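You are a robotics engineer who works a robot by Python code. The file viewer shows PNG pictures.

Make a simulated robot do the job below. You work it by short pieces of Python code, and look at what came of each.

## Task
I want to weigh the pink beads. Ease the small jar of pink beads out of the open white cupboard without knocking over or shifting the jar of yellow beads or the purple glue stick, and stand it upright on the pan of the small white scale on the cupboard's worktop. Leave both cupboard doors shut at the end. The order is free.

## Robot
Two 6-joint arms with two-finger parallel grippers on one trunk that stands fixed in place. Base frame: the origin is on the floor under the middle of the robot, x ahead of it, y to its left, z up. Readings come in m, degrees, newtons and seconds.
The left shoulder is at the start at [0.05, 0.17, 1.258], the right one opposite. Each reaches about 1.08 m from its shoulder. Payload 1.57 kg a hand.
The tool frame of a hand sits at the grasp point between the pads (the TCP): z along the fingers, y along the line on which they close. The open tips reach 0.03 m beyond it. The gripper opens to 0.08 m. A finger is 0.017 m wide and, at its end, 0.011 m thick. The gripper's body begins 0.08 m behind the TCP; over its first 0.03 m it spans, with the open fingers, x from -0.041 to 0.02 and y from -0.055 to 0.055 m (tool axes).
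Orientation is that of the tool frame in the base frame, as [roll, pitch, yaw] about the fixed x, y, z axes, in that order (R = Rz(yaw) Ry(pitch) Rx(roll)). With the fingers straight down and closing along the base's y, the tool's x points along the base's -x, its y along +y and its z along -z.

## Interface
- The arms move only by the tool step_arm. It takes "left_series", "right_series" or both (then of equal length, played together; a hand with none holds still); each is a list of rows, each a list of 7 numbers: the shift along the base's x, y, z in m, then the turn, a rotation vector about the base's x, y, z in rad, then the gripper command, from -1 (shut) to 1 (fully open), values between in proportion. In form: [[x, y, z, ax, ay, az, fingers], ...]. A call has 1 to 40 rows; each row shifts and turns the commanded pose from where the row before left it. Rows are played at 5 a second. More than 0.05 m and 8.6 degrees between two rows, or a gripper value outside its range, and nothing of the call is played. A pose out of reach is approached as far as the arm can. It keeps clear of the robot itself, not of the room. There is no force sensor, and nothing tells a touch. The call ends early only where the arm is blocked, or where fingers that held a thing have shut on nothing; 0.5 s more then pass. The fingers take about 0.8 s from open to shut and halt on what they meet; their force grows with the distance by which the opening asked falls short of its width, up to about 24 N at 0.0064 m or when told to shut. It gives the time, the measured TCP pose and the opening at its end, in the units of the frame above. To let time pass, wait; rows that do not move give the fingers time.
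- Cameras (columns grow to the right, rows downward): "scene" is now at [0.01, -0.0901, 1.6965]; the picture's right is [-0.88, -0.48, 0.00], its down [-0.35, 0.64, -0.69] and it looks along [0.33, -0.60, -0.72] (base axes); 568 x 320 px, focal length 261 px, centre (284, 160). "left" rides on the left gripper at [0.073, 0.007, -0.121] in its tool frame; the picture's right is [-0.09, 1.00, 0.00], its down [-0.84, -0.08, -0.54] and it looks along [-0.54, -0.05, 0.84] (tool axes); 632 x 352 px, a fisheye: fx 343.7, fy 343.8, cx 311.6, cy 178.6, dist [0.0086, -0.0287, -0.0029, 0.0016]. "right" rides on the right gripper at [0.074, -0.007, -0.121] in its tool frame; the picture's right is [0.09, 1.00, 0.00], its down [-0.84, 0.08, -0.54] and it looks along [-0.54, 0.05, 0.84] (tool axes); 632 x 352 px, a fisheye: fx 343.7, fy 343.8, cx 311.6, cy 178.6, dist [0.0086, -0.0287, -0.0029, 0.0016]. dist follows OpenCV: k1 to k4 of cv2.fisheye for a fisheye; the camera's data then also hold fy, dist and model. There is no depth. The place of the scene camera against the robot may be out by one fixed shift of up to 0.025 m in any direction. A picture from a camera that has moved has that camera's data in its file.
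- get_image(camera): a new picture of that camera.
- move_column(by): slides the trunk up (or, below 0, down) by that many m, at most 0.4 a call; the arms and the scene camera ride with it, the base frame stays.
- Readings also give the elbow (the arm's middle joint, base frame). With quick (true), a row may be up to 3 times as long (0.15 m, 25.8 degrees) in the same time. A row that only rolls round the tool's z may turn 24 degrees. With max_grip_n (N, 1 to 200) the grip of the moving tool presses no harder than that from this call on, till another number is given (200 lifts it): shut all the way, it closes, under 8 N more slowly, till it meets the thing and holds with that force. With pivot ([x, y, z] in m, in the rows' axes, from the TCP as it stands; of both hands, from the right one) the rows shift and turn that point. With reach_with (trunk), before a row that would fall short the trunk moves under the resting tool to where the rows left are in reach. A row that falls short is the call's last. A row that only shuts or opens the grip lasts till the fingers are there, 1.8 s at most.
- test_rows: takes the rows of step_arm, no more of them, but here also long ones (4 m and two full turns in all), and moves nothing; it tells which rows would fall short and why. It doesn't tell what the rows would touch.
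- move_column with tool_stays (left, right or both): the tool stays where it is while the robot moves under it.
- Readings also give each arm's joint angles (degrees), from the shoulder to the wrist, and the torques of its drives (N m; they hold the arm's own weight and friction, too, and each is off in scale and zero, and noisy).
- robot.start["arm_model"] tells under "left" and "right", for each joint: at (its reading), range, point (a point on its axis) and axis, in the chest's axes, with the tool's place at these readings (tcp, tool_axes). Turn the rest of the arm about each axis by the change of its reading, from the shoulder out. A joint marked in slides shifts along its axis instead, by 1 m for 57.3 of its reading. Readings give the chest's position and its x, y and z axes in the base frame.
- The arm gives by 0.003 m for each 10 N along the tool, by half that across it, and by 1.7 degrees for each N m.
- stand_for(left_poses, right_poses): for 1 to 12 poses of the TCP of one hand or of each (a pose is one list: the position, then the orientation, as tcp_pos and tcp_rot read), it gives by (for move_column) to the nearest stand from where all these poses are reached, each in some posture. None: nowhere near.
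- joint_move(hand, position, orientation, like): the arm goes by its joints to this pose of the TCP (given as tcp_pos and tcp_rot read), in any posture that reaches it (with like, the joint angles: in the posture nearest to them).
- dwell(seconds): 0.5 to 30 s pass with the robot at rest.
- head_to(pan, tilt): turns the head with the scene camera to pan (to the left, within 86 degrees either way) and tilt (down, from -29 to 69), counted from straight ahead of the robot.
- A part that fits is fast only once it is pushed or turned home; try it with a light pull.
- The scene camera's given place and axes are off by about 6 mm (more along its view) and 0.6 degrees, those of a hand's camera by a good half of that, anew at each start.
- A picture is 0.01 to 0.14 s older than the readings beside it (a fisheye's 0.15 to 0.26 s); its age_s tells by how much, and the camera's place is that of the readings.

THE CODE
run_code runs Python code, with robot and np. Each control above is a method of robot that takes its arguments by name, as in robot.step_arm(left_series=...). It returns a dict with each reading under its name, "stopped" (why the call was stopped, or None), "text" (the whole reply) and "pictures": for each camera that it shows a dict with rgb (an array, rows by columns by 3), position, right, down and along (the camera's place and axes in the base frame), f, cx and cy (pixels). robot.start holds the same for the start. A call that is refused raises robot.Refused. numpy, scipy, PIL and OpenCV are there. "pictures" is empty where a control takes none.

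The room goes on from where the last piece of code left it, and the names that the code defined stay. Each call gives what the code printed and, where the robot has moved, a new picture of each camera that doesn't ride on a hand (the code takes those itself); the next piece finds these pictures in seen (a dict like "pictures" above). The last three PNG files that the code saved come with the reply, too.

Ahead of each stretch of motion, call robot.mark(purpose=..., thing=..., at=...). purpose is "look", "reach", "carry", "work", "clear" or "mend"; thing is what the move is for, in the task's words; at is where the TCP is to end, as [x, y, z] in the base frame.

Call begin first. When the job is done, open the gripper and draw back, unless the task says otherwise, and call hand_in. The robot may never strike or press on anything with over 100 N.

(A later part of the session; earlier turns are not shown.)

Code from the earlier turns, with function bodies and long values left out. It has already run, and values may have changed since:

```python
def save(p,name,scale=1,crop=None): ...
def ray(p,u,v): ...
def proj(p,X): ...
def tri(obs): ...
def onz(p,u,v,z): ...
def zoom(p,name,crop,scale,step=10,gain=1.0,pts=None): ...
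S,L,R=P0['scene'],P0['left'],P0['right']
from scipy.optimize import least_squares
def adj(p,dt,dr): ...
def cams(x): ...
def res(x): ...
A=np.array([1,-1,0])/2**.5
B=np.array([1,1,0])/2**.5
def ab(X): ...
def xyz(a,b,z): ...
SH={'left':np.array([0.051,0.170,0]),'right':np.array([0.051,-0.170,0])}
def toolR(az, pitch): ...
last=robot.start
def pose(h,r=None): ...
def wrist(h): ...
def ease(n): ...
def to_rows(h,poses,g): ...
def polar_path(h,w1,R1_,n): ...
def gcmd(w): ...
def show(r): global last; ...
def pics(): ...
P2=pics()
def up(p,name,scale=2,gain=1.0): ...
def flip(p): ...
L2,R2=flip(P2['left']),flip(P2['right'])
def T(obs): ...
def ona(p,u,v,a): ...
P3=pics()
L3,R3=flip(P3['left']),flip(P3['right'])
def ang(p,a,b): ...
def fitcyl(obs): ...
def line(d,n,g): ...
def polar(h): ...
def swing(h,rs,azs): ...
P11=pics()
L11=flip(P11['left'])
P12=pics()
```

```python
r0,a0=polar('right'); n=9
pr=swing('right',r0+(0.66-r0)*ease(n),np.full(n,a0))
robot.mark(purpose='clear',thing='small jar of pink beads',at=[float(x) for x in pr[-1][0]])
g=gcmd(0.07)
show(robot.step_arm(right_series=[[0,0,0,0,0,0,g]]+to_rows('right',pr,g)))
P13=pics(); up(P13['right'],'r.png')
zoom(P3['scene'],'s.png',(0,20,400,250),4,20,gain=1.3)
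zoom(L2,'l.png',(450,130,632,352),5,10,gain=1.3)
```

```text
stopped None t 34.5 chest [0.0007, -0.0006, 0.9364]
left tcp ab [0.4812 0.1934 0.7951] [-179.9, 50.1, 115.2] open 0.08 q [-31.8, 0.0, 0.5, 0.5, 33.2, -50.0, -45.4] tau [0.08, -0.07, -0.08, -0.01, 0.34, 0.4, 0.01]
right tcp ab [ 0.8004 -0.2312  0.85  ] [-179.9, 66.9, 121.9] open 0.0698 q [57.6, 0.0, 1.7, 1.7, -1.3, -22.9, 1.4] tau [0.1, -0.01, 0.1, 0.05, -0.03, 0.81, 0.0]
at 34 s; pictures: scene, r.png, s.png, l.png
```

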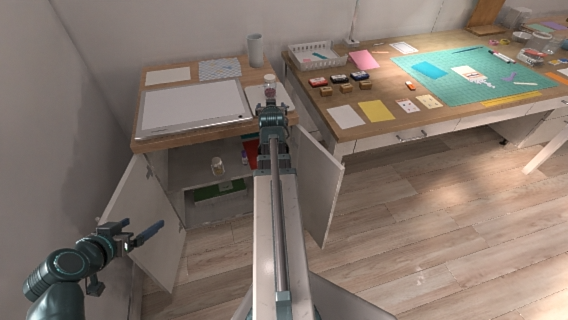

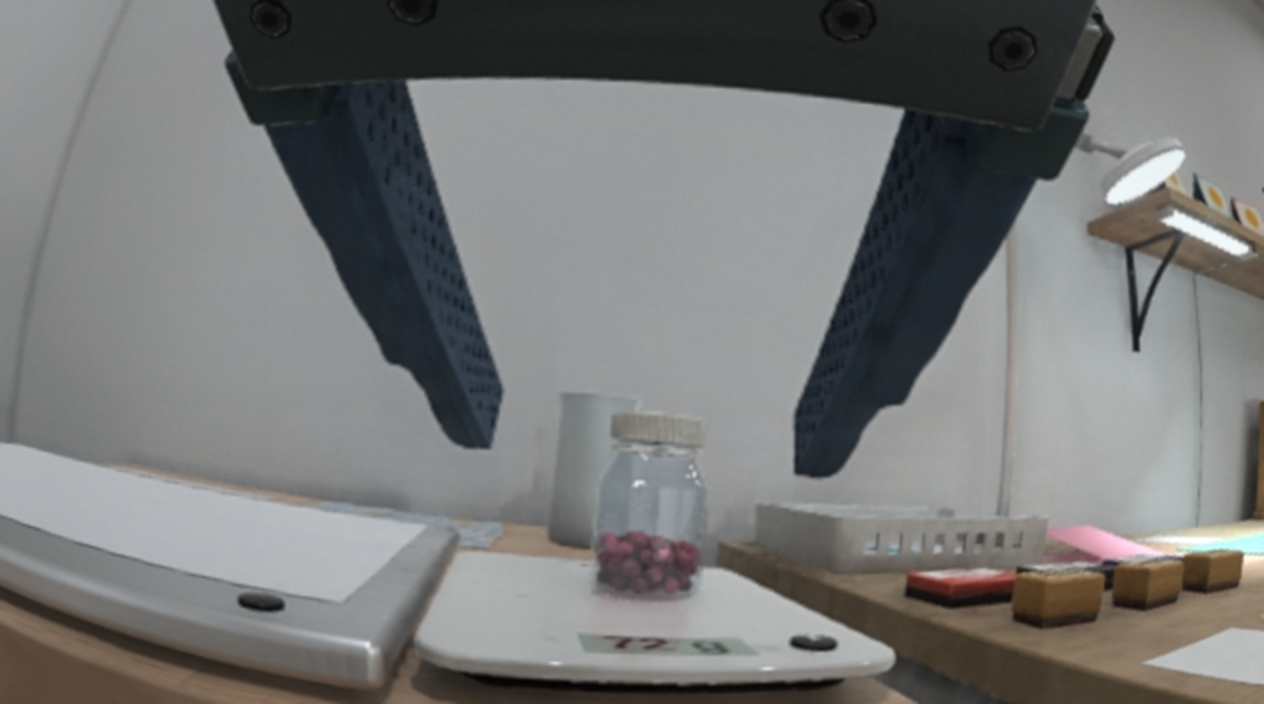

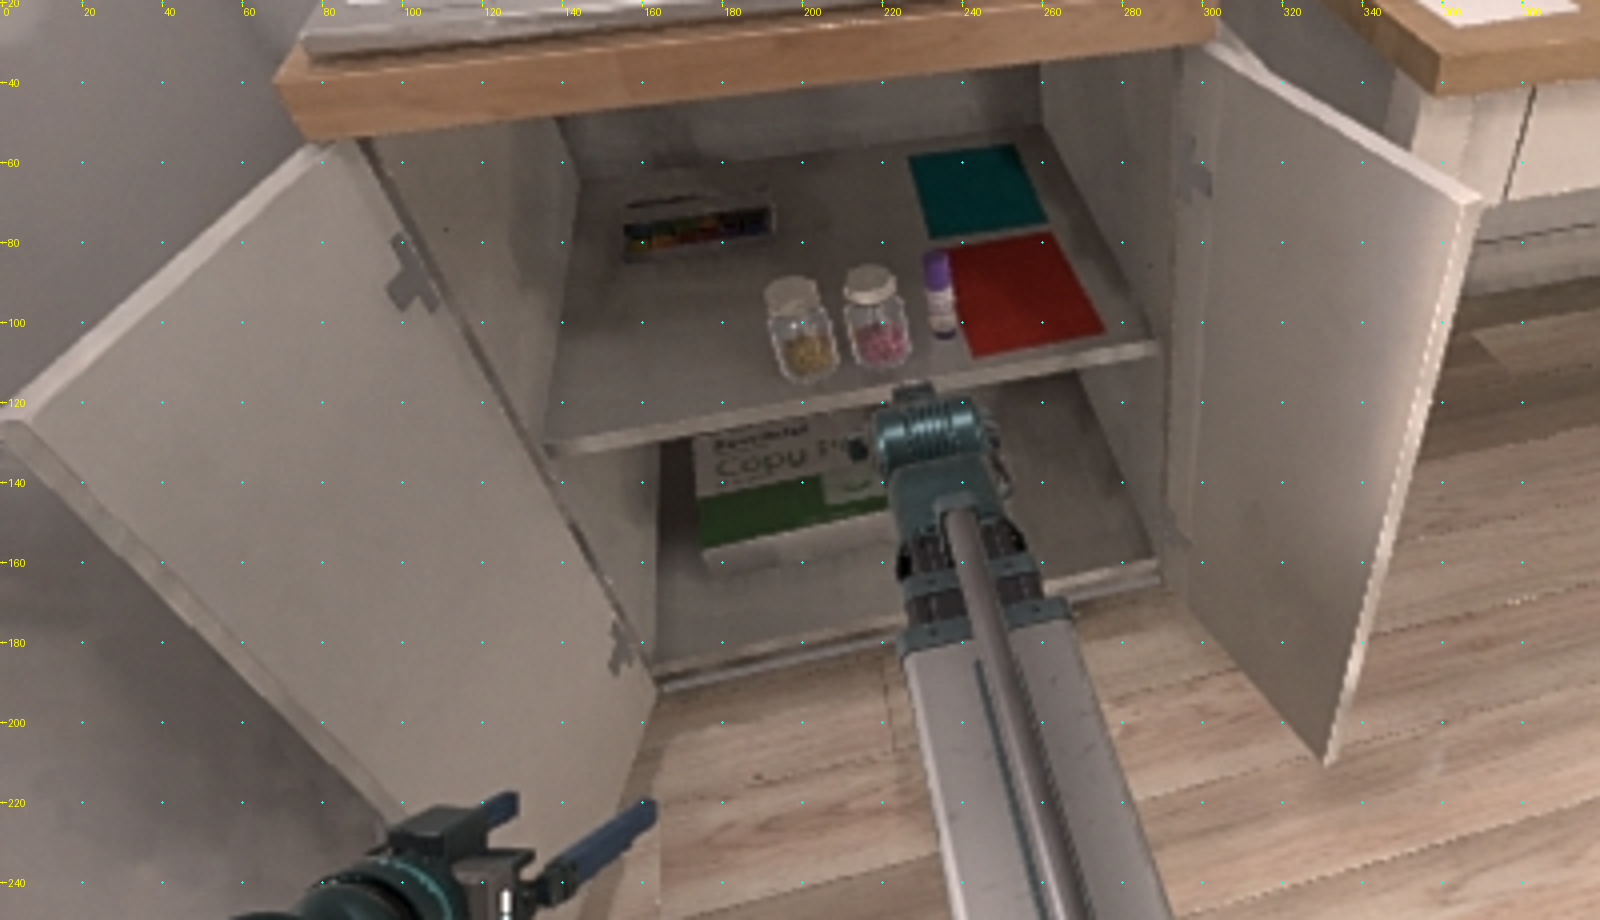

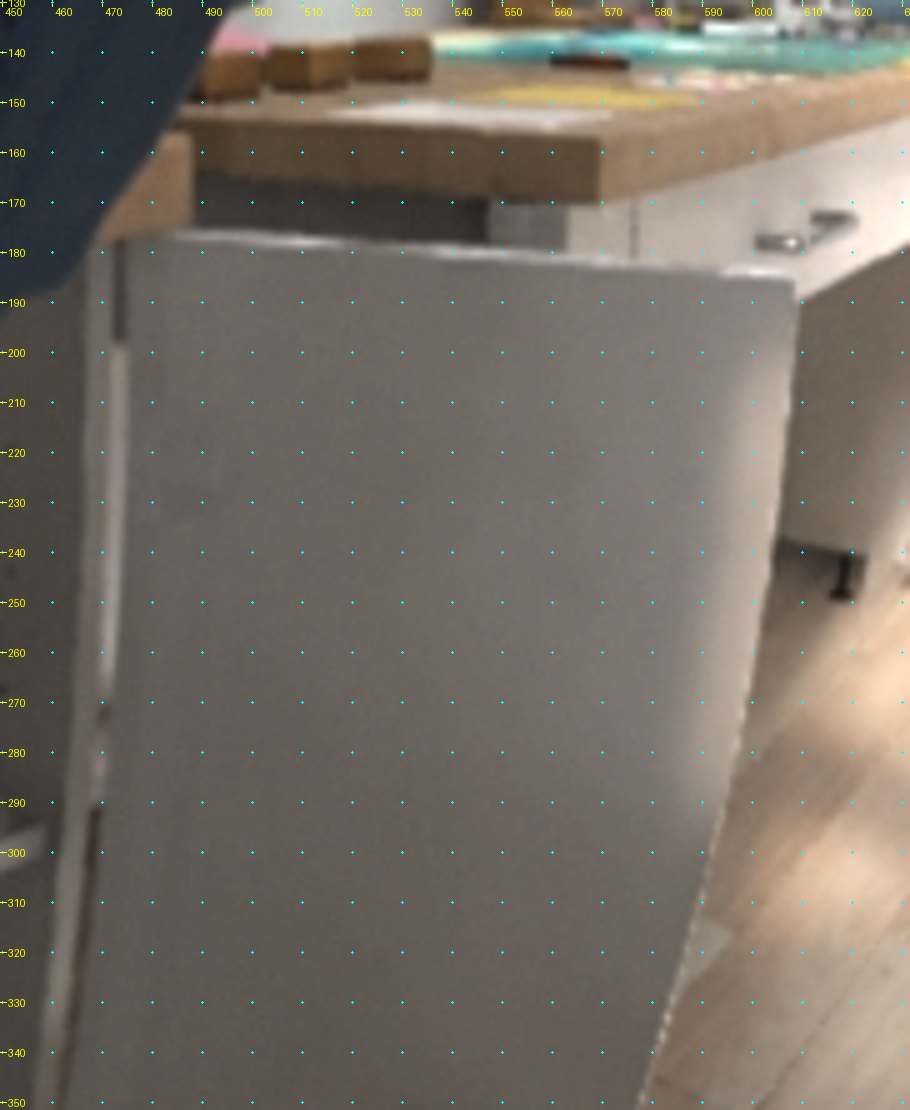

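```python
S2,S3=P2['scene'],P3['scene']
G={
'FL':[(S,161,199.7),(L,43.5,230),(R,375.5,279),(S3,67.5,40)],
'FLu':[(S,163.5,204.3),(L,52.5,220.5),(R,373,264),(S3,76,55),(L2,179,222)],
'FR':[(S,295.5,169),(R,96.5,11.5),(S2,298.5,116),(L2,488,156.5)],
'Ltip_in':[(S,146,268.3),(L,109,145.5),(R,506,208.5),(S3,5.5,124.5),(L2,101,323)],
'Ltip_out':[(S,141.5,268),(L,115,149.5),(L2,84,319)],
'Rtip_in':[(S,328,218),(S2,340,169.5),(S3,365.5,71),(L2,608,186)],
'Rtip_out':[(S,331.5,217),(S2,344.3,167.7),(S3,370.5,69)],
'Rbot_in':[(S,314.7,272),(S2,321,249),(S3,331,211),(L3,588,309.5)],
'Rhinge_bot':[(S3,290.5,165),(L3,471.5,283)],
'Lhinge_bot':[(S,199,255),(R,337,126),(S3,163.5,195)],
'button':[(S,286,161.3),(R,86,56.3),(R2,589.7,239.5),(S2,286.8,106.5)],
'red1':[(R,219,79),(L2,395,314.5),(L,10,98),(S3,242.7,109)],
'red2':[(R3,543,233.5),(R,177,38.5),(S3,276,102.3),(S2,277.5,163.3)],
'shelfR':[(R,170,17),(R3,588,238),(S3,288.5,104.5)],
'shelfL':[(R,329,182),(R3,38,190),(S3,135,130.5)],
'desk_top':[(S2,338,138),(S3,359.5,34),(L2,569.5,157.3)],
'desk_bot':[(S2,337,142.5),(S3,358.5,43.3),(L2,569.3,170)],
'hL':[(S,138.8,261),(L,126,170),(L2,82,331)],
'floorR':[(L,35.5,37),(R,211,3),(S3,288,158.5),(L3,464,275)],
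}
ks=list(G); X0=np.array([tri(G[k])[0] for k in ks])
grp={id(S):0,id(S2):0,id(S3):0,id(L):1,id(L2):1,id(L3):1,id(R):2,id(R2):2,id(R3):2}; fl={id(L2),id(L3),id(R2),id(R3)}
def corr(p,x,g,flipped):
    s=-1 if flipped else 1; M=np.c_[s*p['right'],s*p['down'],p['along']]
    return adj(p,M@x[6*g:6*g+3],M@x[6*g+3:6*g+6])
def res2(x):
    X=x[18:].reshape(-1,3); r=[]; C={id(p):corr(p,x,grp[id(p)],id(p) in fl) for p in(S,S2,S3,L,L2,L3,R,R2,R3)}
    for k,Xk in zip(ks,X):
        for p,u,v in G[k]: r+=list((proj(C[id(p)],Xk)-[u,v])/1.0)
    r+=list(x[0:3]/0.015)+list(x[3:6]/0.007)+list(x[6:9]/0.003)+list(x[9:12]/0.005)+list(x[12:15]/0.003)+list(x[15:18]/0.005)
    return np.array(r)
sol2=least_squares(res2,np.r_[np.zeros(18),X0.ravel()],loss='soft_l1'); print(sol2.cost,sol2.x[:18].round(4),np.abs(sol2.fun).max())
for k,X in zip(ks,sol2.x[18:].reshape(-1,3)): print(k,ab(X))
cal=sol2.x[:18]
L3c=corr(L3,cal,1,True)
print('handle bottom',ona(L3c,39,104,0.63),'leg',ab(onz(L3c,546,318,0)))
```

```text
17.01825185755816 [ 0.0034  0.0041 -0.0032 -0.0021  0.0079  0.0001  0.0008  0.0025  0.0009
 -0.0068  0.0069 -0.0014 -0.0002  0.0003  0.0015 -0.0036  0.0046  0.    ] 4.426658547951263
FL [0.8467 0.2623 0.7481]
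FLu [0.8483 0.2644 0.7092]
FR [ 0.8485 -0.3579  0.7473]
Ltip_in [0.5762 0.3263 0.704 ]
Ltip_out [0.5745 0.3385 0.7087]
Rtip_in [ 0.5767 -0.4198  0.7025]
Rtip_out [ 0.5767 -0.434   0.7062]
Rbot_in [ 0.578  -0.4203  0.0794]
Rhinge_bot [ 0.8684 -0.3375  0.0826]
Lhinge_bot [0.8745 0.2532 0.0617]
button [ 0.8951 -0.3234  0.7679]
red1 [ 0.9312 -0.1528  0.3998]
red2 [ 0.9343 -0.2907  0.4032]
shelfR [ 0.9113 -0.3367  0.403 ]
shelfL [0.9046 0.2406 0.4023]
desk_top [ 0.6857 -0.4528  0.7465]
desk_bot [ 0.6883 -0.4568  0.72  ]
hL [0.6317 0.3685 0.6684]
floorR [ 0.8962 -0.3358  0.0958]
handle bottom [0.63   0.3695 0.5013] leg [ 0.7022 -0.4534  0.    ]
at 34 s; pictures: none, as the robot has not moved
```

```python
def tip_pose(a,b,az,pitch,zw):
    Q=toolR(az,pitch); d=Q.apply([0,0,1]); tip=xyz(a,b,zw+0.25*d[2]); return tip-0.03*d,Q
def tip_now(h):
    p,Q=pose(h); d=Q.apply([0,0,1]); t=ab(p+0.03*d)
    return np.array([t[0],t[1],np.degrees(np.arctan2(d@B,d@A)),np.degrees(np.arcsin(-d[2]))])
def bez(pts,s):
    pts=[np.array(p,float) for p in pts]
    while len(pts)>1: pts=[(1-s)*p+s*q for p,q in zip(pts,pts[1:])]
    return pts[0]
def report(h,path):
    for p,Q in path:
        d=Q.apply([0,0,1]); w=p-0.22*d; print(h,'tip',ab(p+0.03*d).round(3),'wrist',ab(w).round(3),'r',round(np.linalg.norm((w-SH[h])[:2]),3),'cam',ab(p+Q.apply([0.082,0,-0.135])).round(3))
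t0=tip_now('right'); print(t0)
pe,Qe=tip_pose(0.585,-0.478,28,38,wrist('right')[2])
pr=polar_path('right',pe-0.22*Qe.apply([0,0,1]),Qe,14); report('right',pr)
rr=to_rows('right',pr,-1)
print(robot.test_rows(right_series=rr)['text'])
```

```text
[  0.8273      -0.2375     -13.20871673  23.09996278]
right tip [ 0.827 -0.241  0.837] wrist [ 0.603 -0.191  0.936] r 0.46 cam [ 0.648 -0.201  0.827]
right tip [ 0.827 -0.252  0.835] wrist [ 0.603 -0.208  0.936] r 0.463 cam [ 0.646 -0.217  0.827]
right tip [ 0.825 -0.268  0.831] wrist [ 0.601 -0.234  0.936] r 0.469 cam [ 0.643 -0.241  0.826]
right tip [ 0.82  -0.288  0.827] wrist [ 0.596 -0.267  0.936] r 0.476 cam [ 0.636 -0.272  0.825]
right tip [ 0.809 -0.313  0.821] wrist [ 0.588 -0.306  0.936] r 0.485 cam [ 0.625 -0.309  0.824]
right tip [ 0.793 -0.339  0.815] wrist [ 0.574 -0.348  0.936] r 0.494 cam [ 0.609 -0.348  0.824]
right tip [ 0.77  -0.366  0.809] wrist [ 0.556 -0.391  0.936] r 0.504 cam [ 0.587 -0.39   0.822]
right tip [ 0.741 -0.393  0.803] wrist [ 0.533 -0.433  0.936] r 0.513 cam [ 0.561 -0.43   0.822]
right tip [ 0.707 -0.417  0.798] wrist [ 0.507 -0.472  0.936] r 0.523 cam [ 0.532 -0.467  0.821]
right tip [ 0.673 -0.438  0.792] wrist [ 0.48  -0.505  0.936] r 0.531 cam [ 0.501 -0.5    0.82 ]
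right tip [ 0.639 -0.455  0.788] wrist [ 0.454 -0.533  0.936] r 0.538 cam [ 0.472 -0.526  0.82 ]
right tip [ 0.611 -0.468  0.785] wrist [ 0.432 -0.553  0.936] r 0.544 cam [ 0.448 -0.546  0.82 ]
right tip [ 0.592 -0.475  0.783] wrist [ 0.417 -0.566  0.936] r 0.548 cam [ 0.432 -0.558  0.819]
right tip [ 0.585 -0.478  0.782] wrist [ 0.411 -0.57   0.936] r 0.549 cam [ 0.426 -0.563  0.819]
right hand would fall short: row 14 (row 14: joint 1 at its end (1 is at the shoulder); short by 0.009 m and 1.0 degrees; no clear posture reaches the last pose from here; with reach_with the robot looks for a place from which the rows are in reach)
at 34 s; pictures: scene
```

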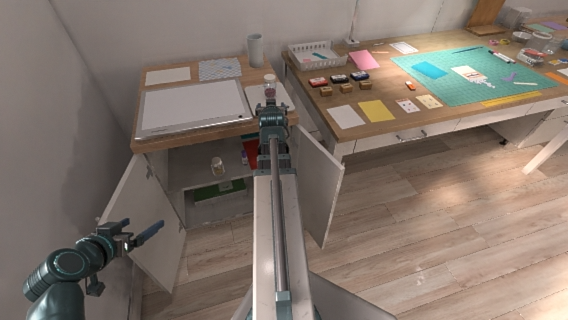

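```python
zw=wrist('right')[2]
pr=[tip_pose(*bez([t0,[0.66,-0.32,4,36],[0.63,-0.512,25,42]],s),zw) for s in ease(14)]; report('right',pr)
rr=to_rows('right',pr,-1)
print(robot.test_rows(right_series=rr)['text'],max(np.linalg.norm(r[:3]) for r in rr))
```

```text
right tip [ 0.822 -0.24   0.837] wrist [ 0.599 -0.19   0.936] r 0.455 cam [ 0.643 -0.2    0.827]
right tip [ 0.809 -0.247  0.833] wrist [ 0.586 -0.202  0.936] r 0.446 cam [ 0.629 -0.211  0.826]
right tip [ 0.79  -0.258  0.826] wrist [ 0.568 -0.223  0.936] r 0.434 cam [ 0.608 -0.229  0.825]
right tip [ 0.766 -0.274  0.819] wrist [ 0.547 -0.25   0.936] r 0.425 cam [ 0.583 -0.254  0.824]
right tip [ 0.741 -0.295  0.811] wrist [ 0.525 -0.284  0.936] r 0.42 cam [ 0.558 -0.286  0.823]
right tip [ 0.717 -0.319  0.803] wrist [ 0.505 -0.323  0.936] r 0.423 cam [ 0.534 -0.322  0.822]
right tip [ 0.694 -0.347  0.796] wrist [ 0.488 -0.365  0.936] r 0.435 cam [ 0.512 -0.363  0.821]
right tip [ 0.675 -0.378  0.789] wrist [ 0.476 -0.41   0.936] r 0.456 cam [ 0.496 -0.406  0.82 ]
right tip [ 0.659 -0.409  0.783] wrist [ 0.467 -0.454  0.936] r 0.483 cam [ 0.483 -0.45   0.819]
right tip [ 0.647 -0.44   0.778] wrist [ 0.462 -0.496  0.936] r 0.513 cam [ 0.475 -0.492  0.819]
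right tip [ 0.639 -0.468  0.774] wrist [ 0.46  -0.534  0.936] r 0.543 cam [ 0.471 -0.53   0.819]
right tip [ 0.634 -0.491  0.771] wrist [ 0.46  -0.564  0.936] r 0.568 cam [ 0.47  -0.56   0.819]
right tip [ 0.631 -0.506  0.77 ] wrist [ 0.461 -0.583  0.936] r 0.585 cam [ 0.469 -0.58   0.818]
right tip [ 0.63  -0.512  0.769] wrist [ 0.462 -0.59   0.936] r 0.591 cam [ 0.469 -0.587  0.818]
every row is in reach 0.0376343583366353
at 34 s; pictures: scene
```

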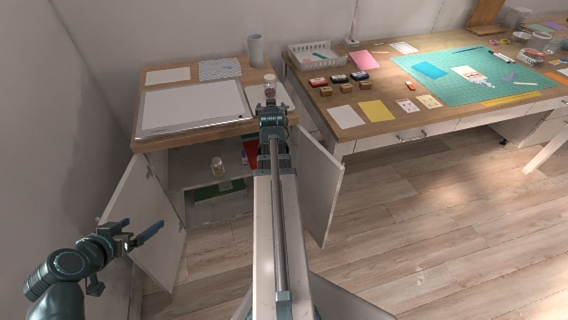

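```python
e=pr[-1][0].copy(); e[2]-=0.395
robot.mark(purpose='reach',thing='right cupboard door',at=[float(x) for x in e])
show(robot.step_arm(right_series=rr))
P14=pics(); up(P14['right'],'r.png'); zoom(P14['scene'],'s.png',(230,50,450,270),5,20,gain=1.2)
```

```text
stopped None t 38.3 chest [0.0003, -0.0009, 0.9364]
left tcp ab [0.4809 0.1931 0.7954] [-180.0, 50.1, 115.1] open 0.08 q [-31.8, 0.0, 0.5, 0.5, 33.2, -50.0, -45.5] tau [0.09, -0.08, -0.04, 0.21, 0.35, 0.4, 0.01]
right tcp ab [ 0.6109 -0.5233  0.7878] [179.6, 47.9, 159.3] open 0.0 q [103.9, 0.0, 5.5, 5.5, 47.8, -85.3, -85.6] tau [-0.3, -0.01, -0.45, -0.01, 0.71, 0.08, 0.0]
at 38 s; pictures: scene, r.png, s.png
```

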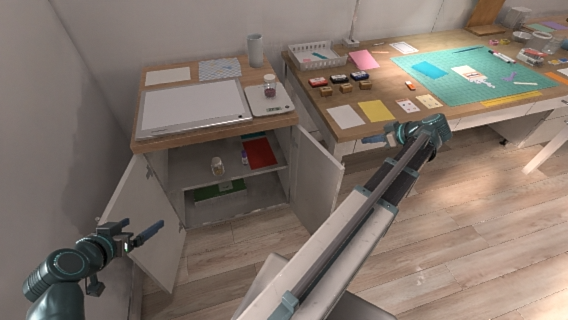

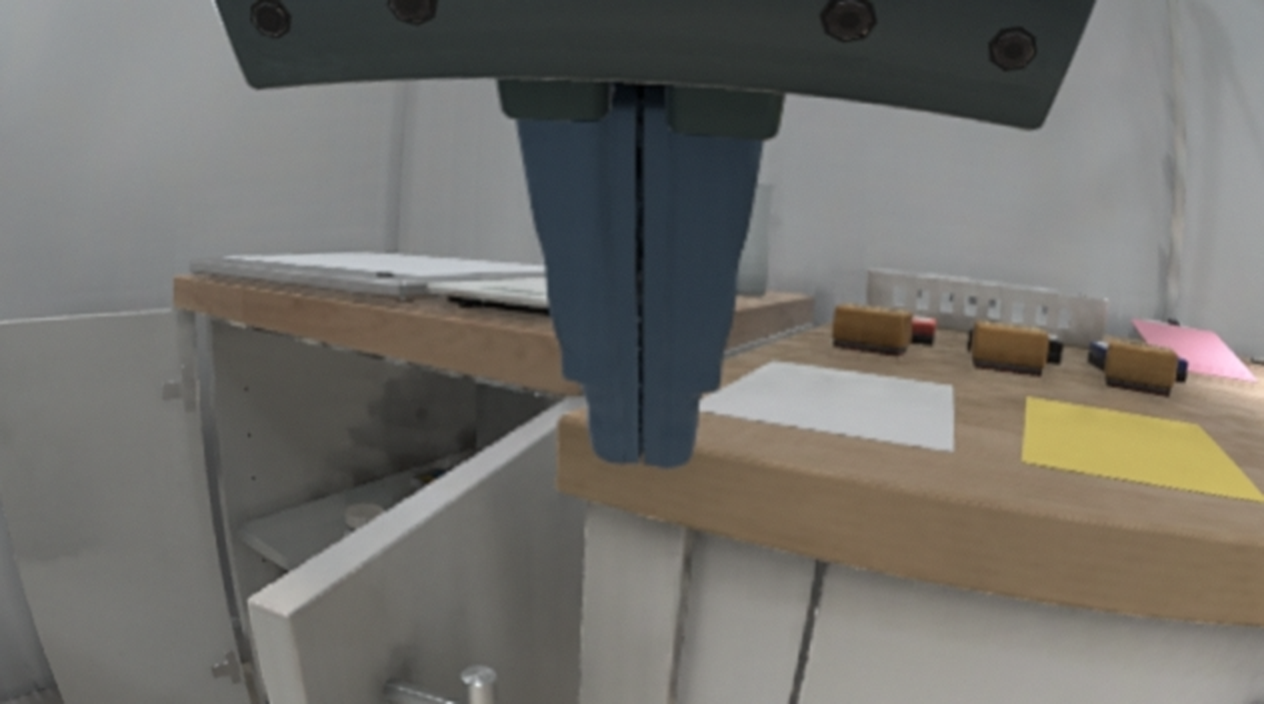

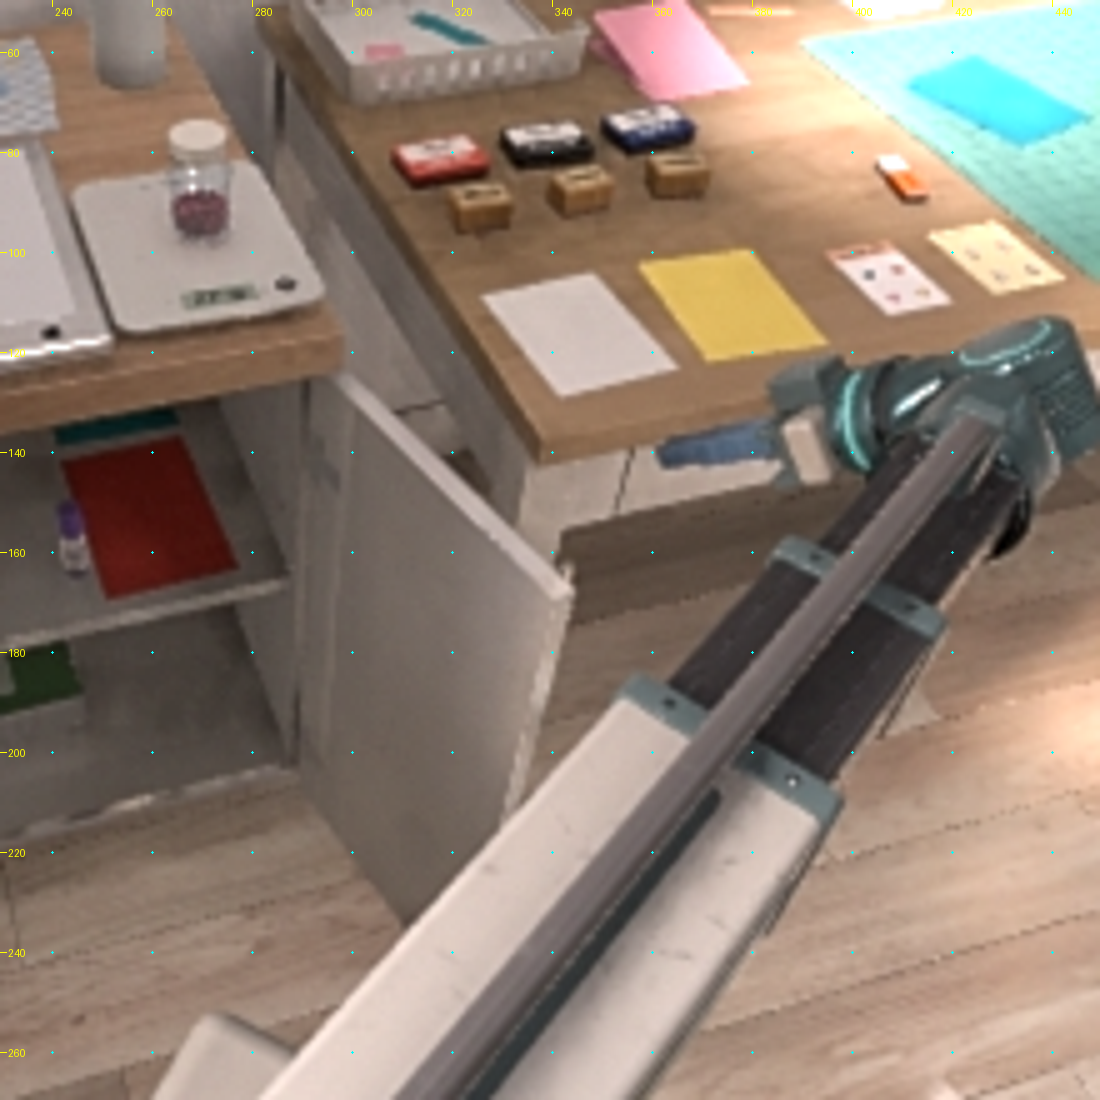

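```python
R14=corr(flip(P14['right']),cal,2,True)
hR=ab(onz(R14,239,338,0.668)); print('handle',hR,'door tip out',ab(onz(R14,144,308,0.705)),'in',ab(onz(R14,124,300,0.705)),'desk',ab(onz(R14,400,236,0.747)),tip_now('right'))
if np.linalg.norm(hR[:2]-tip_now('right')[:2])>0.035:
    show(robot.move_column(by=-0.395))
    P15=pics(); up(P15['right'],'r.png'); up(P15['left'],'l.png'); save(P15['scene'],'s.png',2)
```

```text
handle [ 0.6312 -0.4593  0.668 ] door tip out [ 0.5775 -0.4336  0.705 ] in [ 0.5731 -0.418   0.705 ] desk [ 0.6822 -0.5426  0.747 ] [ 0.6311     -0.5139     24.83909396 42.0987384 ]
stopped None t 43.2 chest [-0.0007, -0.0005, 0.5403]
left tcp ab [0.4808 0.1918 0.3998] [-180.0, 50.1, 115.1] open 0.08 q [-31.9, 0.0, 0.5, 0.5, 33.2, -49.9, -45.4] tau [-0.12, -0.07, -0.23, -0.26, 0.28, 0.37, 0.03]
right tcp ab [ 0.6115 -0.524   0.3935] [179.6, 48.1, 159.4] open 0.0 q [103.9, 0.0, 5.5, 5.5, 48.0, -85.3, -85.6] tau [0.27, -0.01, -0.37, -0.41, 0.7, 0.02, -0.04]
at 43 s; pictures: scene, r.png, l.png, s.png
```

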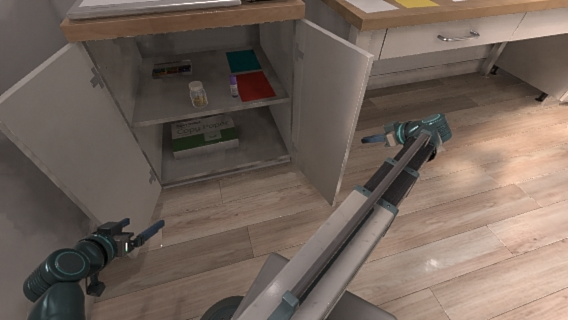

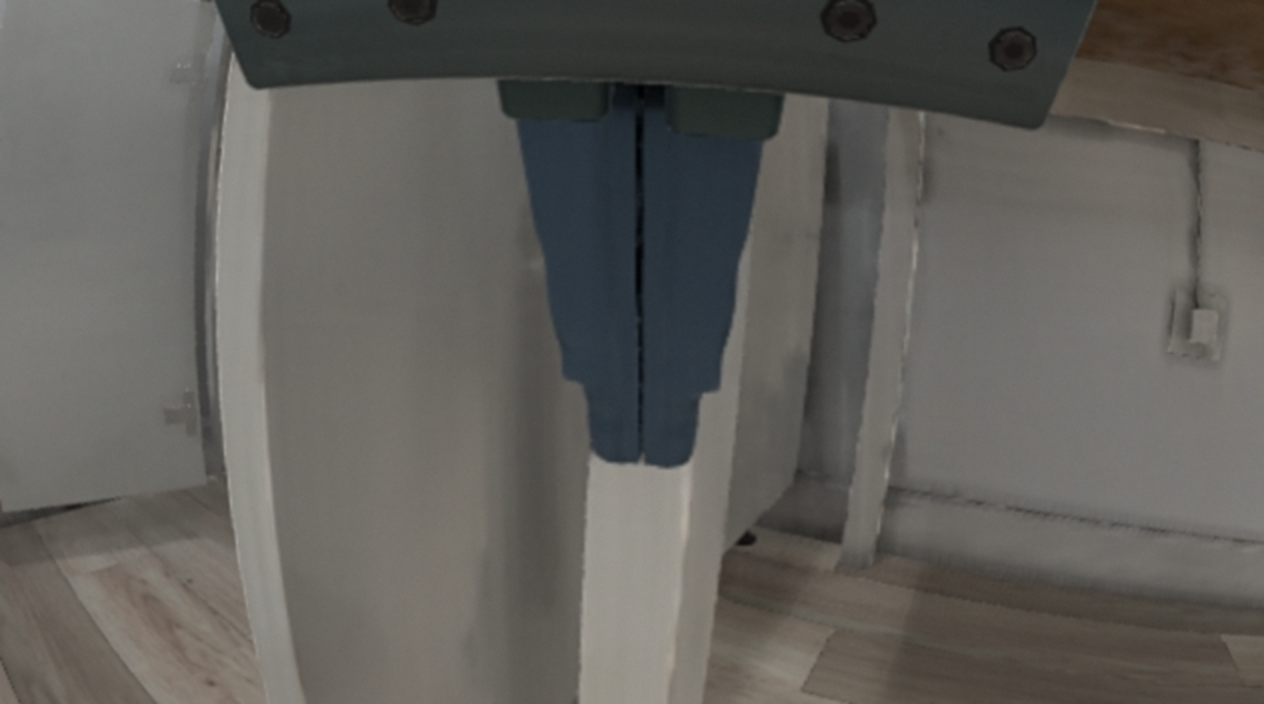

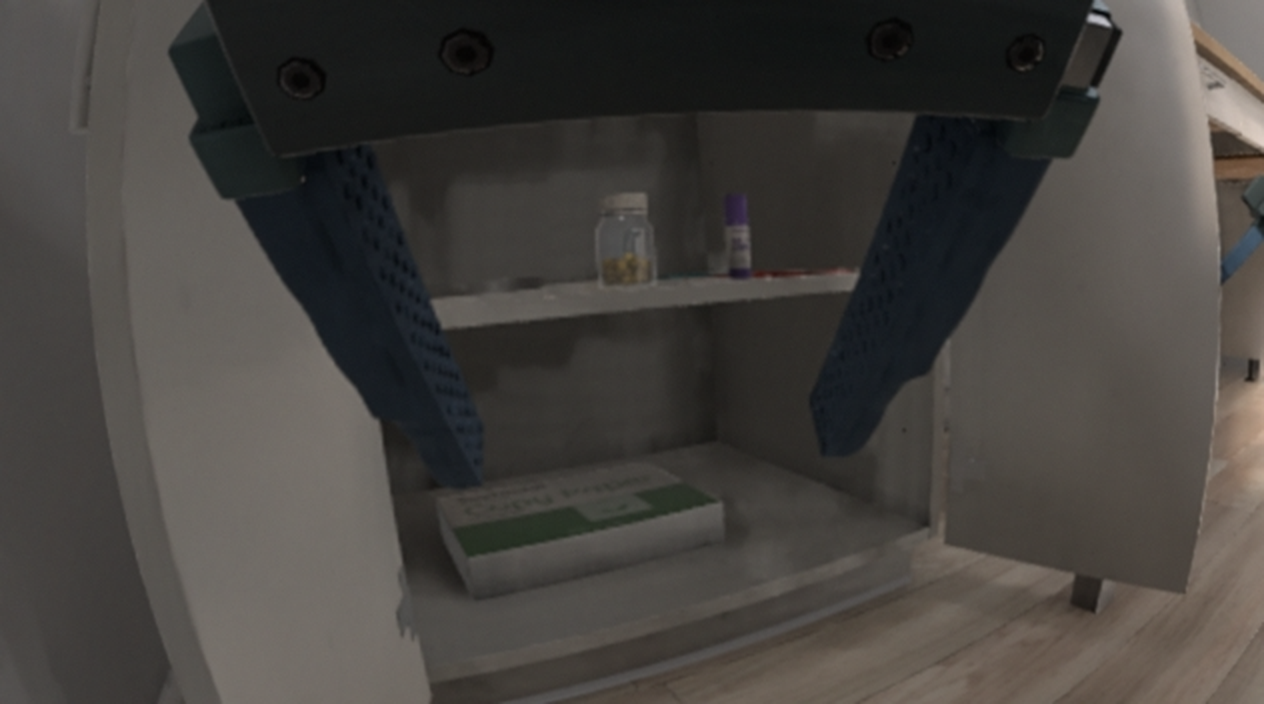

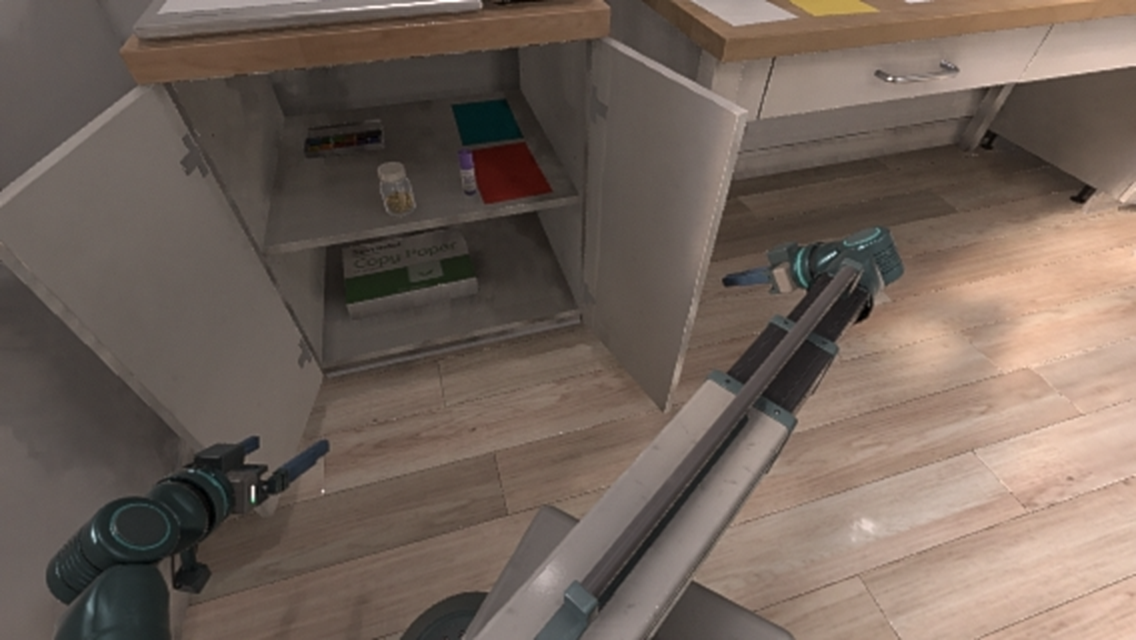

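```python
H={'left':np.array([0.870,0.252]),'right':np.array([0.870,-0.348])}; SG={'left':-1,'right':1}
def door_pt(h,th,r,c):
    t=np.radians(th); s=SG[h]
    return H[h]+r*np.array([-np.sin(t),s*np.cos(t)])+c*np.array([-np.cos(t),-s*np.sin(t)])
zl,zr=wrist('left')[2],wrist('right')[2]
tl,tr=tip_now('left'),tip_now('right'); print(tl,tr,zl,zr)
el=[*door_pt('left',106.5,0.262,0.03),-10,33]; er=[*door_pt('right',106.3,0.262,0.03),30,42]
n=12
pl=[tip_pose(*bez([tl,[0.52,0.33,-14,36],[0.53,0.385,-10,33],el],s),zl) for s in ease(n)]
pr=[tip_pose(*bez([tr,er],s),zr) for s in ease(n)]
report('left',pl); report('right',pr[-1:])
def sweep(n,th1=7):
    L_,R_=[],[]
    for s in ease(n):
        th=110.3+(th1-110.3)*s; r=0.263+(0.24-0.263)*s
        L_.append(tip_pose(*door_pt('left',th,r,0.012),bez([[-10],[-35],[-20]],s)[0],33,zl))
        R_.append(tip_pose(*door_pt('right',th,r,0.012),bez([[30],[44],[25]],s)[0],42,zr))
    return L_,R_
sl_,sr_=sweep(26); report('left',sl_[::3]+sl_[-1:]); report('right',sr_[::3]+sr_[-1:])
print(robot.test_rows(left_series=to_rows('left',pl+sl_,-1),right_series=to_rows('right',pr+sr_,-1))['text'])
```

```text
[  0.5025   0.1839 -19.9     39.9   ] [ 0.6318     -0.5146     24.93740234 41.89874722] 0.5409189189452147 0.5404195817898063
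left tip [0.503 0.192 0.381] wrist [0.322 0.257 0.541] r 0.419 cam [0.334 0.252 0.424]
left tip [0.506 0.215 0.383] wrist [0.322 0.277 0.541] r 0.424 cam [0.336 0.272 0.424]
left tip [0.51  0.246 0.386] wrist [0.323 0.304 0.541] r 0.433 cam [0.338 0.299 0.424]
left tip [0.516 0.279 0.39 ] wrist [0.324 0.333 0.541] r 0.445 cam [0.342 0.328 0.424]
left tip [0.524 0.31  0.394] wrist [0.328 0.36  0.541] r 0.46 cam [0.348 0.355 0.425]
left tip [0.535 0.336 0.398] wrist [0.335 0.381 0.541] r 0.476 cam [0.357 0.376 0.425]
left tip [0.55  0.352 0.4  ] wrist [0.347 0.394 0.541] r 0.492 cam [0.371 0.389 0.425]
left tip [0.568 0.361 0.403] wrist [0.363 0.4   0.541] r 0.509 cam [0.388 0.395 0.426]
left tip [0.588 0.363 0.404] wrist [0.382 0.4   0.541] r 0.526 cam [0.408 0.396 0.426]
left tip [0.607 0.36  0.405] wrist [0.401 0.397 0.541] r 0.541 cam [0.427 0.392 0.426]
left tip [0.622 0.357 0.405] wrist [0.415 0.393 0.541] r 0.553 cam [0.441 0.389 0.426]
left tip [0.627 0.355 0.405] wrist [0.421 0.392 0.541] r 0.557 cam [0.447 0.387 0.426]
right tip [ 0.627 -0.45   0.373] wrist [ 0.466 -0.543  0.54 ] r 0.554 cam [ 0.473 -0.539  0.423]
left tip [0.627 0.353 0.405] wrist [0.42  0.39  0.541] r 0.556 cam [0.447 0.385 0.426]
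left tip [0.619 0.326 0.405] wrist [0.414 0.373 0.541] r 0.544 cam [0.44  0.367 0.426]
left tip [0.612 0.272 0.405] wrist [0.412 0.336 0.541] r 0.528 cam [0.437 0.328 0.426]
left tip [0.619 0.203 0.405] wrist [0.425 0.282 0.541] r 0.524 cam [0.45  0.272 0.426]
left tip [0.649 0.131 0.405] wrist [0.459 0.22  0.541] r 0.547 cam [0.483 0.209 0.426]
left tip [0.698 0.073 0.405] wrist [0.509 0.164 0.541] r 0.593 cam [0.533 0.152 0.426]
left tip [0.754 0.037 0.405] wrist [0.563 0.122 0.541] r 0.648 cam [0.587 0.111 0.426]
left tip [0.802 0.02  0.405] wrist [0.607 0.098 0.541] r 0.694 cam [0.632 0.088 0.426]
left tip [0.827 0.016 0.405] wrist [0.63  0.088 0.541] r 0.718 cam [0.655 0.078 0.426]
left tip [0.829 0.015 0.405] wrist [0.632 0.087 0.541] r 0.719 cam [0.657 0.078 0.426]
right tip [ 0.627 -0.449  0.373] wrist [ 0.466 -0.542  0.54 ] r 0.553 cam [ 0.473 -0.538  0.423]
right tip [ 0.619 -0.422  0.373] wrist [ 0.461 -0.519  0.54 ] r 0.531 cam [ 0.468 -0.515  0.423]
right tip [ 0.612 -0.368  0.373] wrist [ 0.458 -0.472  0.54 ] r 0.491 cam [ 0.464 -0.468  0.423]
right tip [ 0.619 -0.299  0.373] wrist [ 0.468 -0.407  0.54 ] r 0.449 cam [ 0.475 -0.402  0.423]
right tip [ 0.649 -0.227  0.373] wrist [ 0.498 -0.336  0.54 ] r 0.425 cam [ 0.505 -0.331  0.423]
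right tip [ 0.698 -0.169  0.373] wrist [ 0.544 -0.273  0.54 ] r 0.431 cam [ 0.551 -0.268  0.423]
right tip [ 0.754 -0.133  0.373] wrist [ 0.595 -0.228  0.54 ] r 0.461 cam [ 0.602 -0.223  0.423]
right tip [ 0.802 -0.116  0.373] wrist [ 0.636 -0.201  0.54 ] r 0.494 cam [ 0.644 -0.198  0.423]
right tip [ 0.827 -0.112  0.373] wrist [ 0.659 -0.19   0.54 ] r 0.514 cam [ 0.666 -0.187  0.423]
right tip [ 0.829 -0.111  0.373] wrist [ 0.66 -0.19  0.54] r 0.515 cam [ 0.668 -0.186  0.423]
every row is in reach
at 43 s; pictures: scene
```

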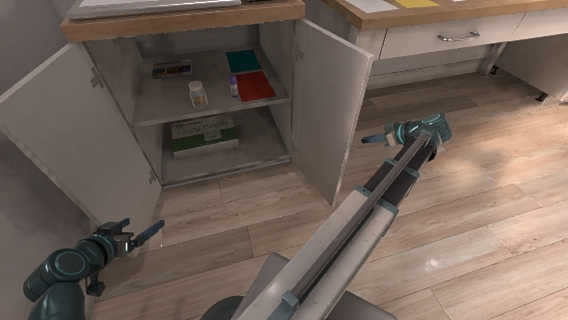

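```python
el=[*door_pt('left',106.5,0.262,0.036),-11,33]; n=14
pl=[tip_pose(*bez([tl,[0.515,0.33,-14,36],[0.52,0.392,-11,33],el],s),zl) for s in ease(n)]
pr=[tip_pose(*bez([tr,er],s),zr) for s in ease(n)]
robot.mark(purpose='reach',thing='both cupboard doors',at=[float(x) for x in pl[-1][0]])
show(robot.step_arm(left_series=to_rows('left',pl,-1),right_series=to_rows('right',pr,-1)))
print(tip_now('left'),tip_now('right'))
P16=pics(); up(P16['right'],'r.png',1); up(P16['left'],'l.png',1); save(P16['scene'],'s.png',2)
```

```text
stopped None t 46.2 chest [-0.0005, -0.0004, 0.5405]
left tcp ab [0.6034 0.367  0.421 ] [180.0, 57.0, 123.7] open 0.0 q [-19.0, 0.0, 4.7, 4.7, 43.0, -48.0, -54.4] tau [0.14, -0.09, -0.44, -0.49, 0.41, 0.41, 0.01]
right tcp ab [ 0.6068 -0.4607  0.3941] [-179.8, 48.0, 165.2] open 0.0 q [101.0, 0.0, 4.4, 4.4, 48.0, -87.0, -87.6] tau [-0.25, 0.0, 0.06, -0.13, 0.74, 0.02, -0.01]
[  0.6281   0.3621 -11.3     33.    ] [ 0.6261     -0.4496     29.93087434 41.9996857 ]
at 46 s; pictures: scene, r.png, l.png, s.png
```

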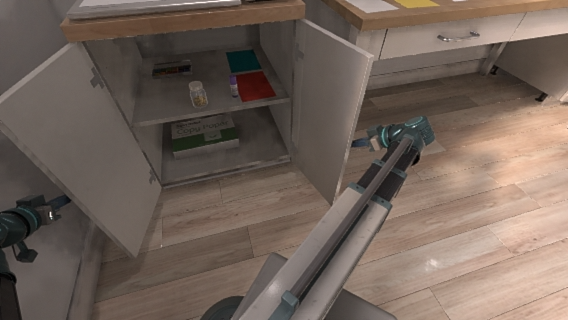

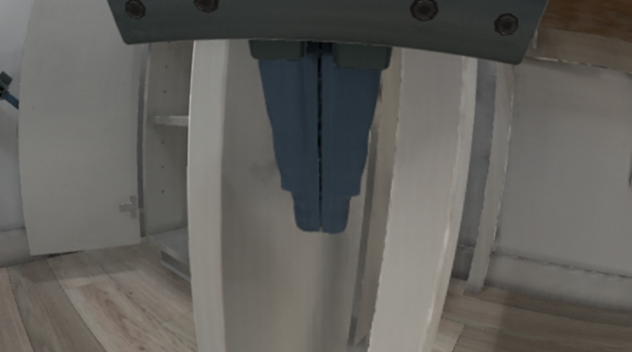

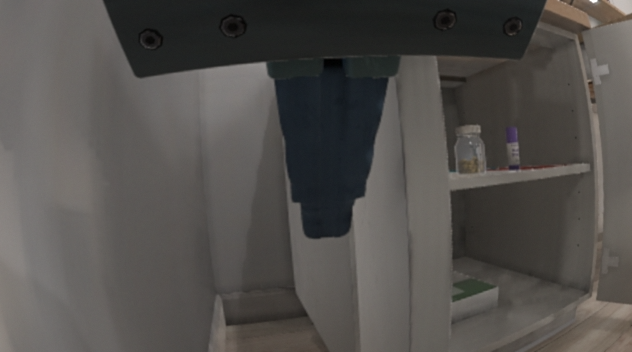

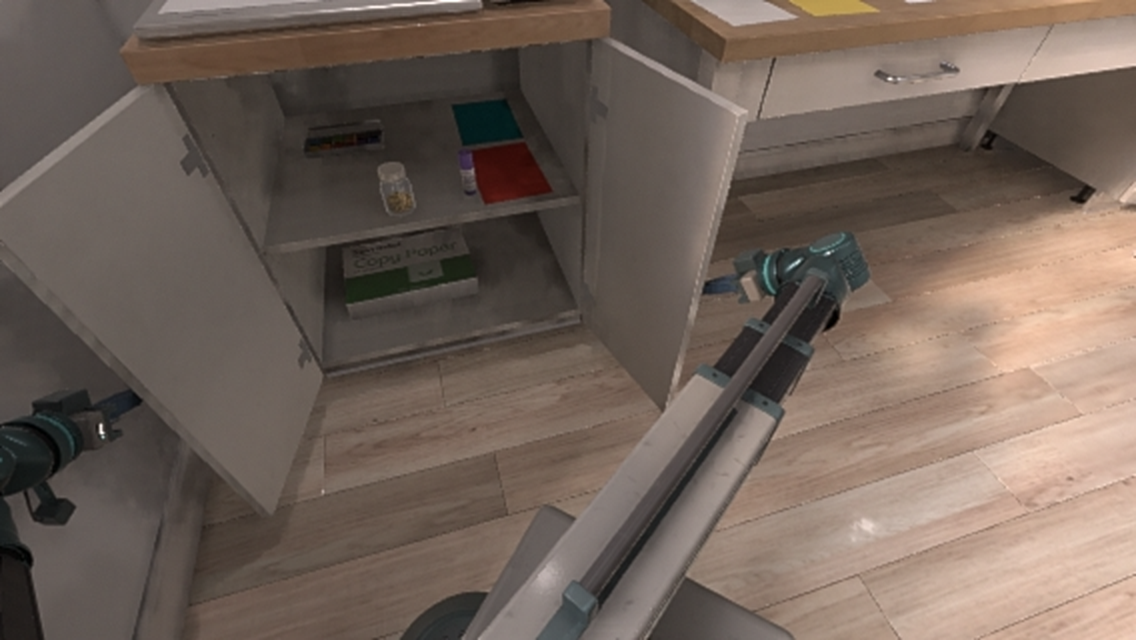

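```python
sl_,sr_=sweep(32,6)
d=pose('left')[0]-sl_[0][0]; d[2]=0
sl_=[(p+d*max(0,1-(i+1)/5),Q) for i,(p,Q) in enumerate(sl_)]
robot.mark(purpose='work',thing='both cupboard doors',at=[float(x) for x in sr_[-1][0]+0.028*A])
show(robot.step_arm(left_series=to_rows('left',sl_,-1),right_series=to_rows('right',sr_,-1)))
print(tip_now('left'),tip_now('right'))
P17=pics(); up(P17['right'],'r.png',2); up(P17['left'],'l.png',2); zoom(P17['scene'],'s.png',(50,0,330,220),5,20,gain=1.4)
```

```text
stopped None t 53.6 chest [-0.0003, -0.0006, 0.5405]
left tcp ab [0.8108 0.0238 0.421 ] [-179.7, 57.1, 115.5] open 0.0 q [-50.4, 0.0, 9.3, 9.3, 21.3, -35.5, -25.4] tau [0.06, -0.09, 0.07, 0.23, 0.17, 0.57, 0.0]
right tcp ab [ 0.8121 -0.1208  0.3925] [179.8, 47.7, 160.2] open 0.0 q [56.6, 0.0, 3.4, 3.4, 33.5, -53.7, -48.2] tau [-0.51, -0.02, -0.26, -0.31, 0.35, 0.39, 0.02]
[ 8.34500000e-01  1.53000000e-02 -1.98573032e+01  3.28994919e+01] [ 0.8321     -0.1113     25.47040416 42.29968238]
at 54 s; pictures: scene, r.png, l.png, s.png
```

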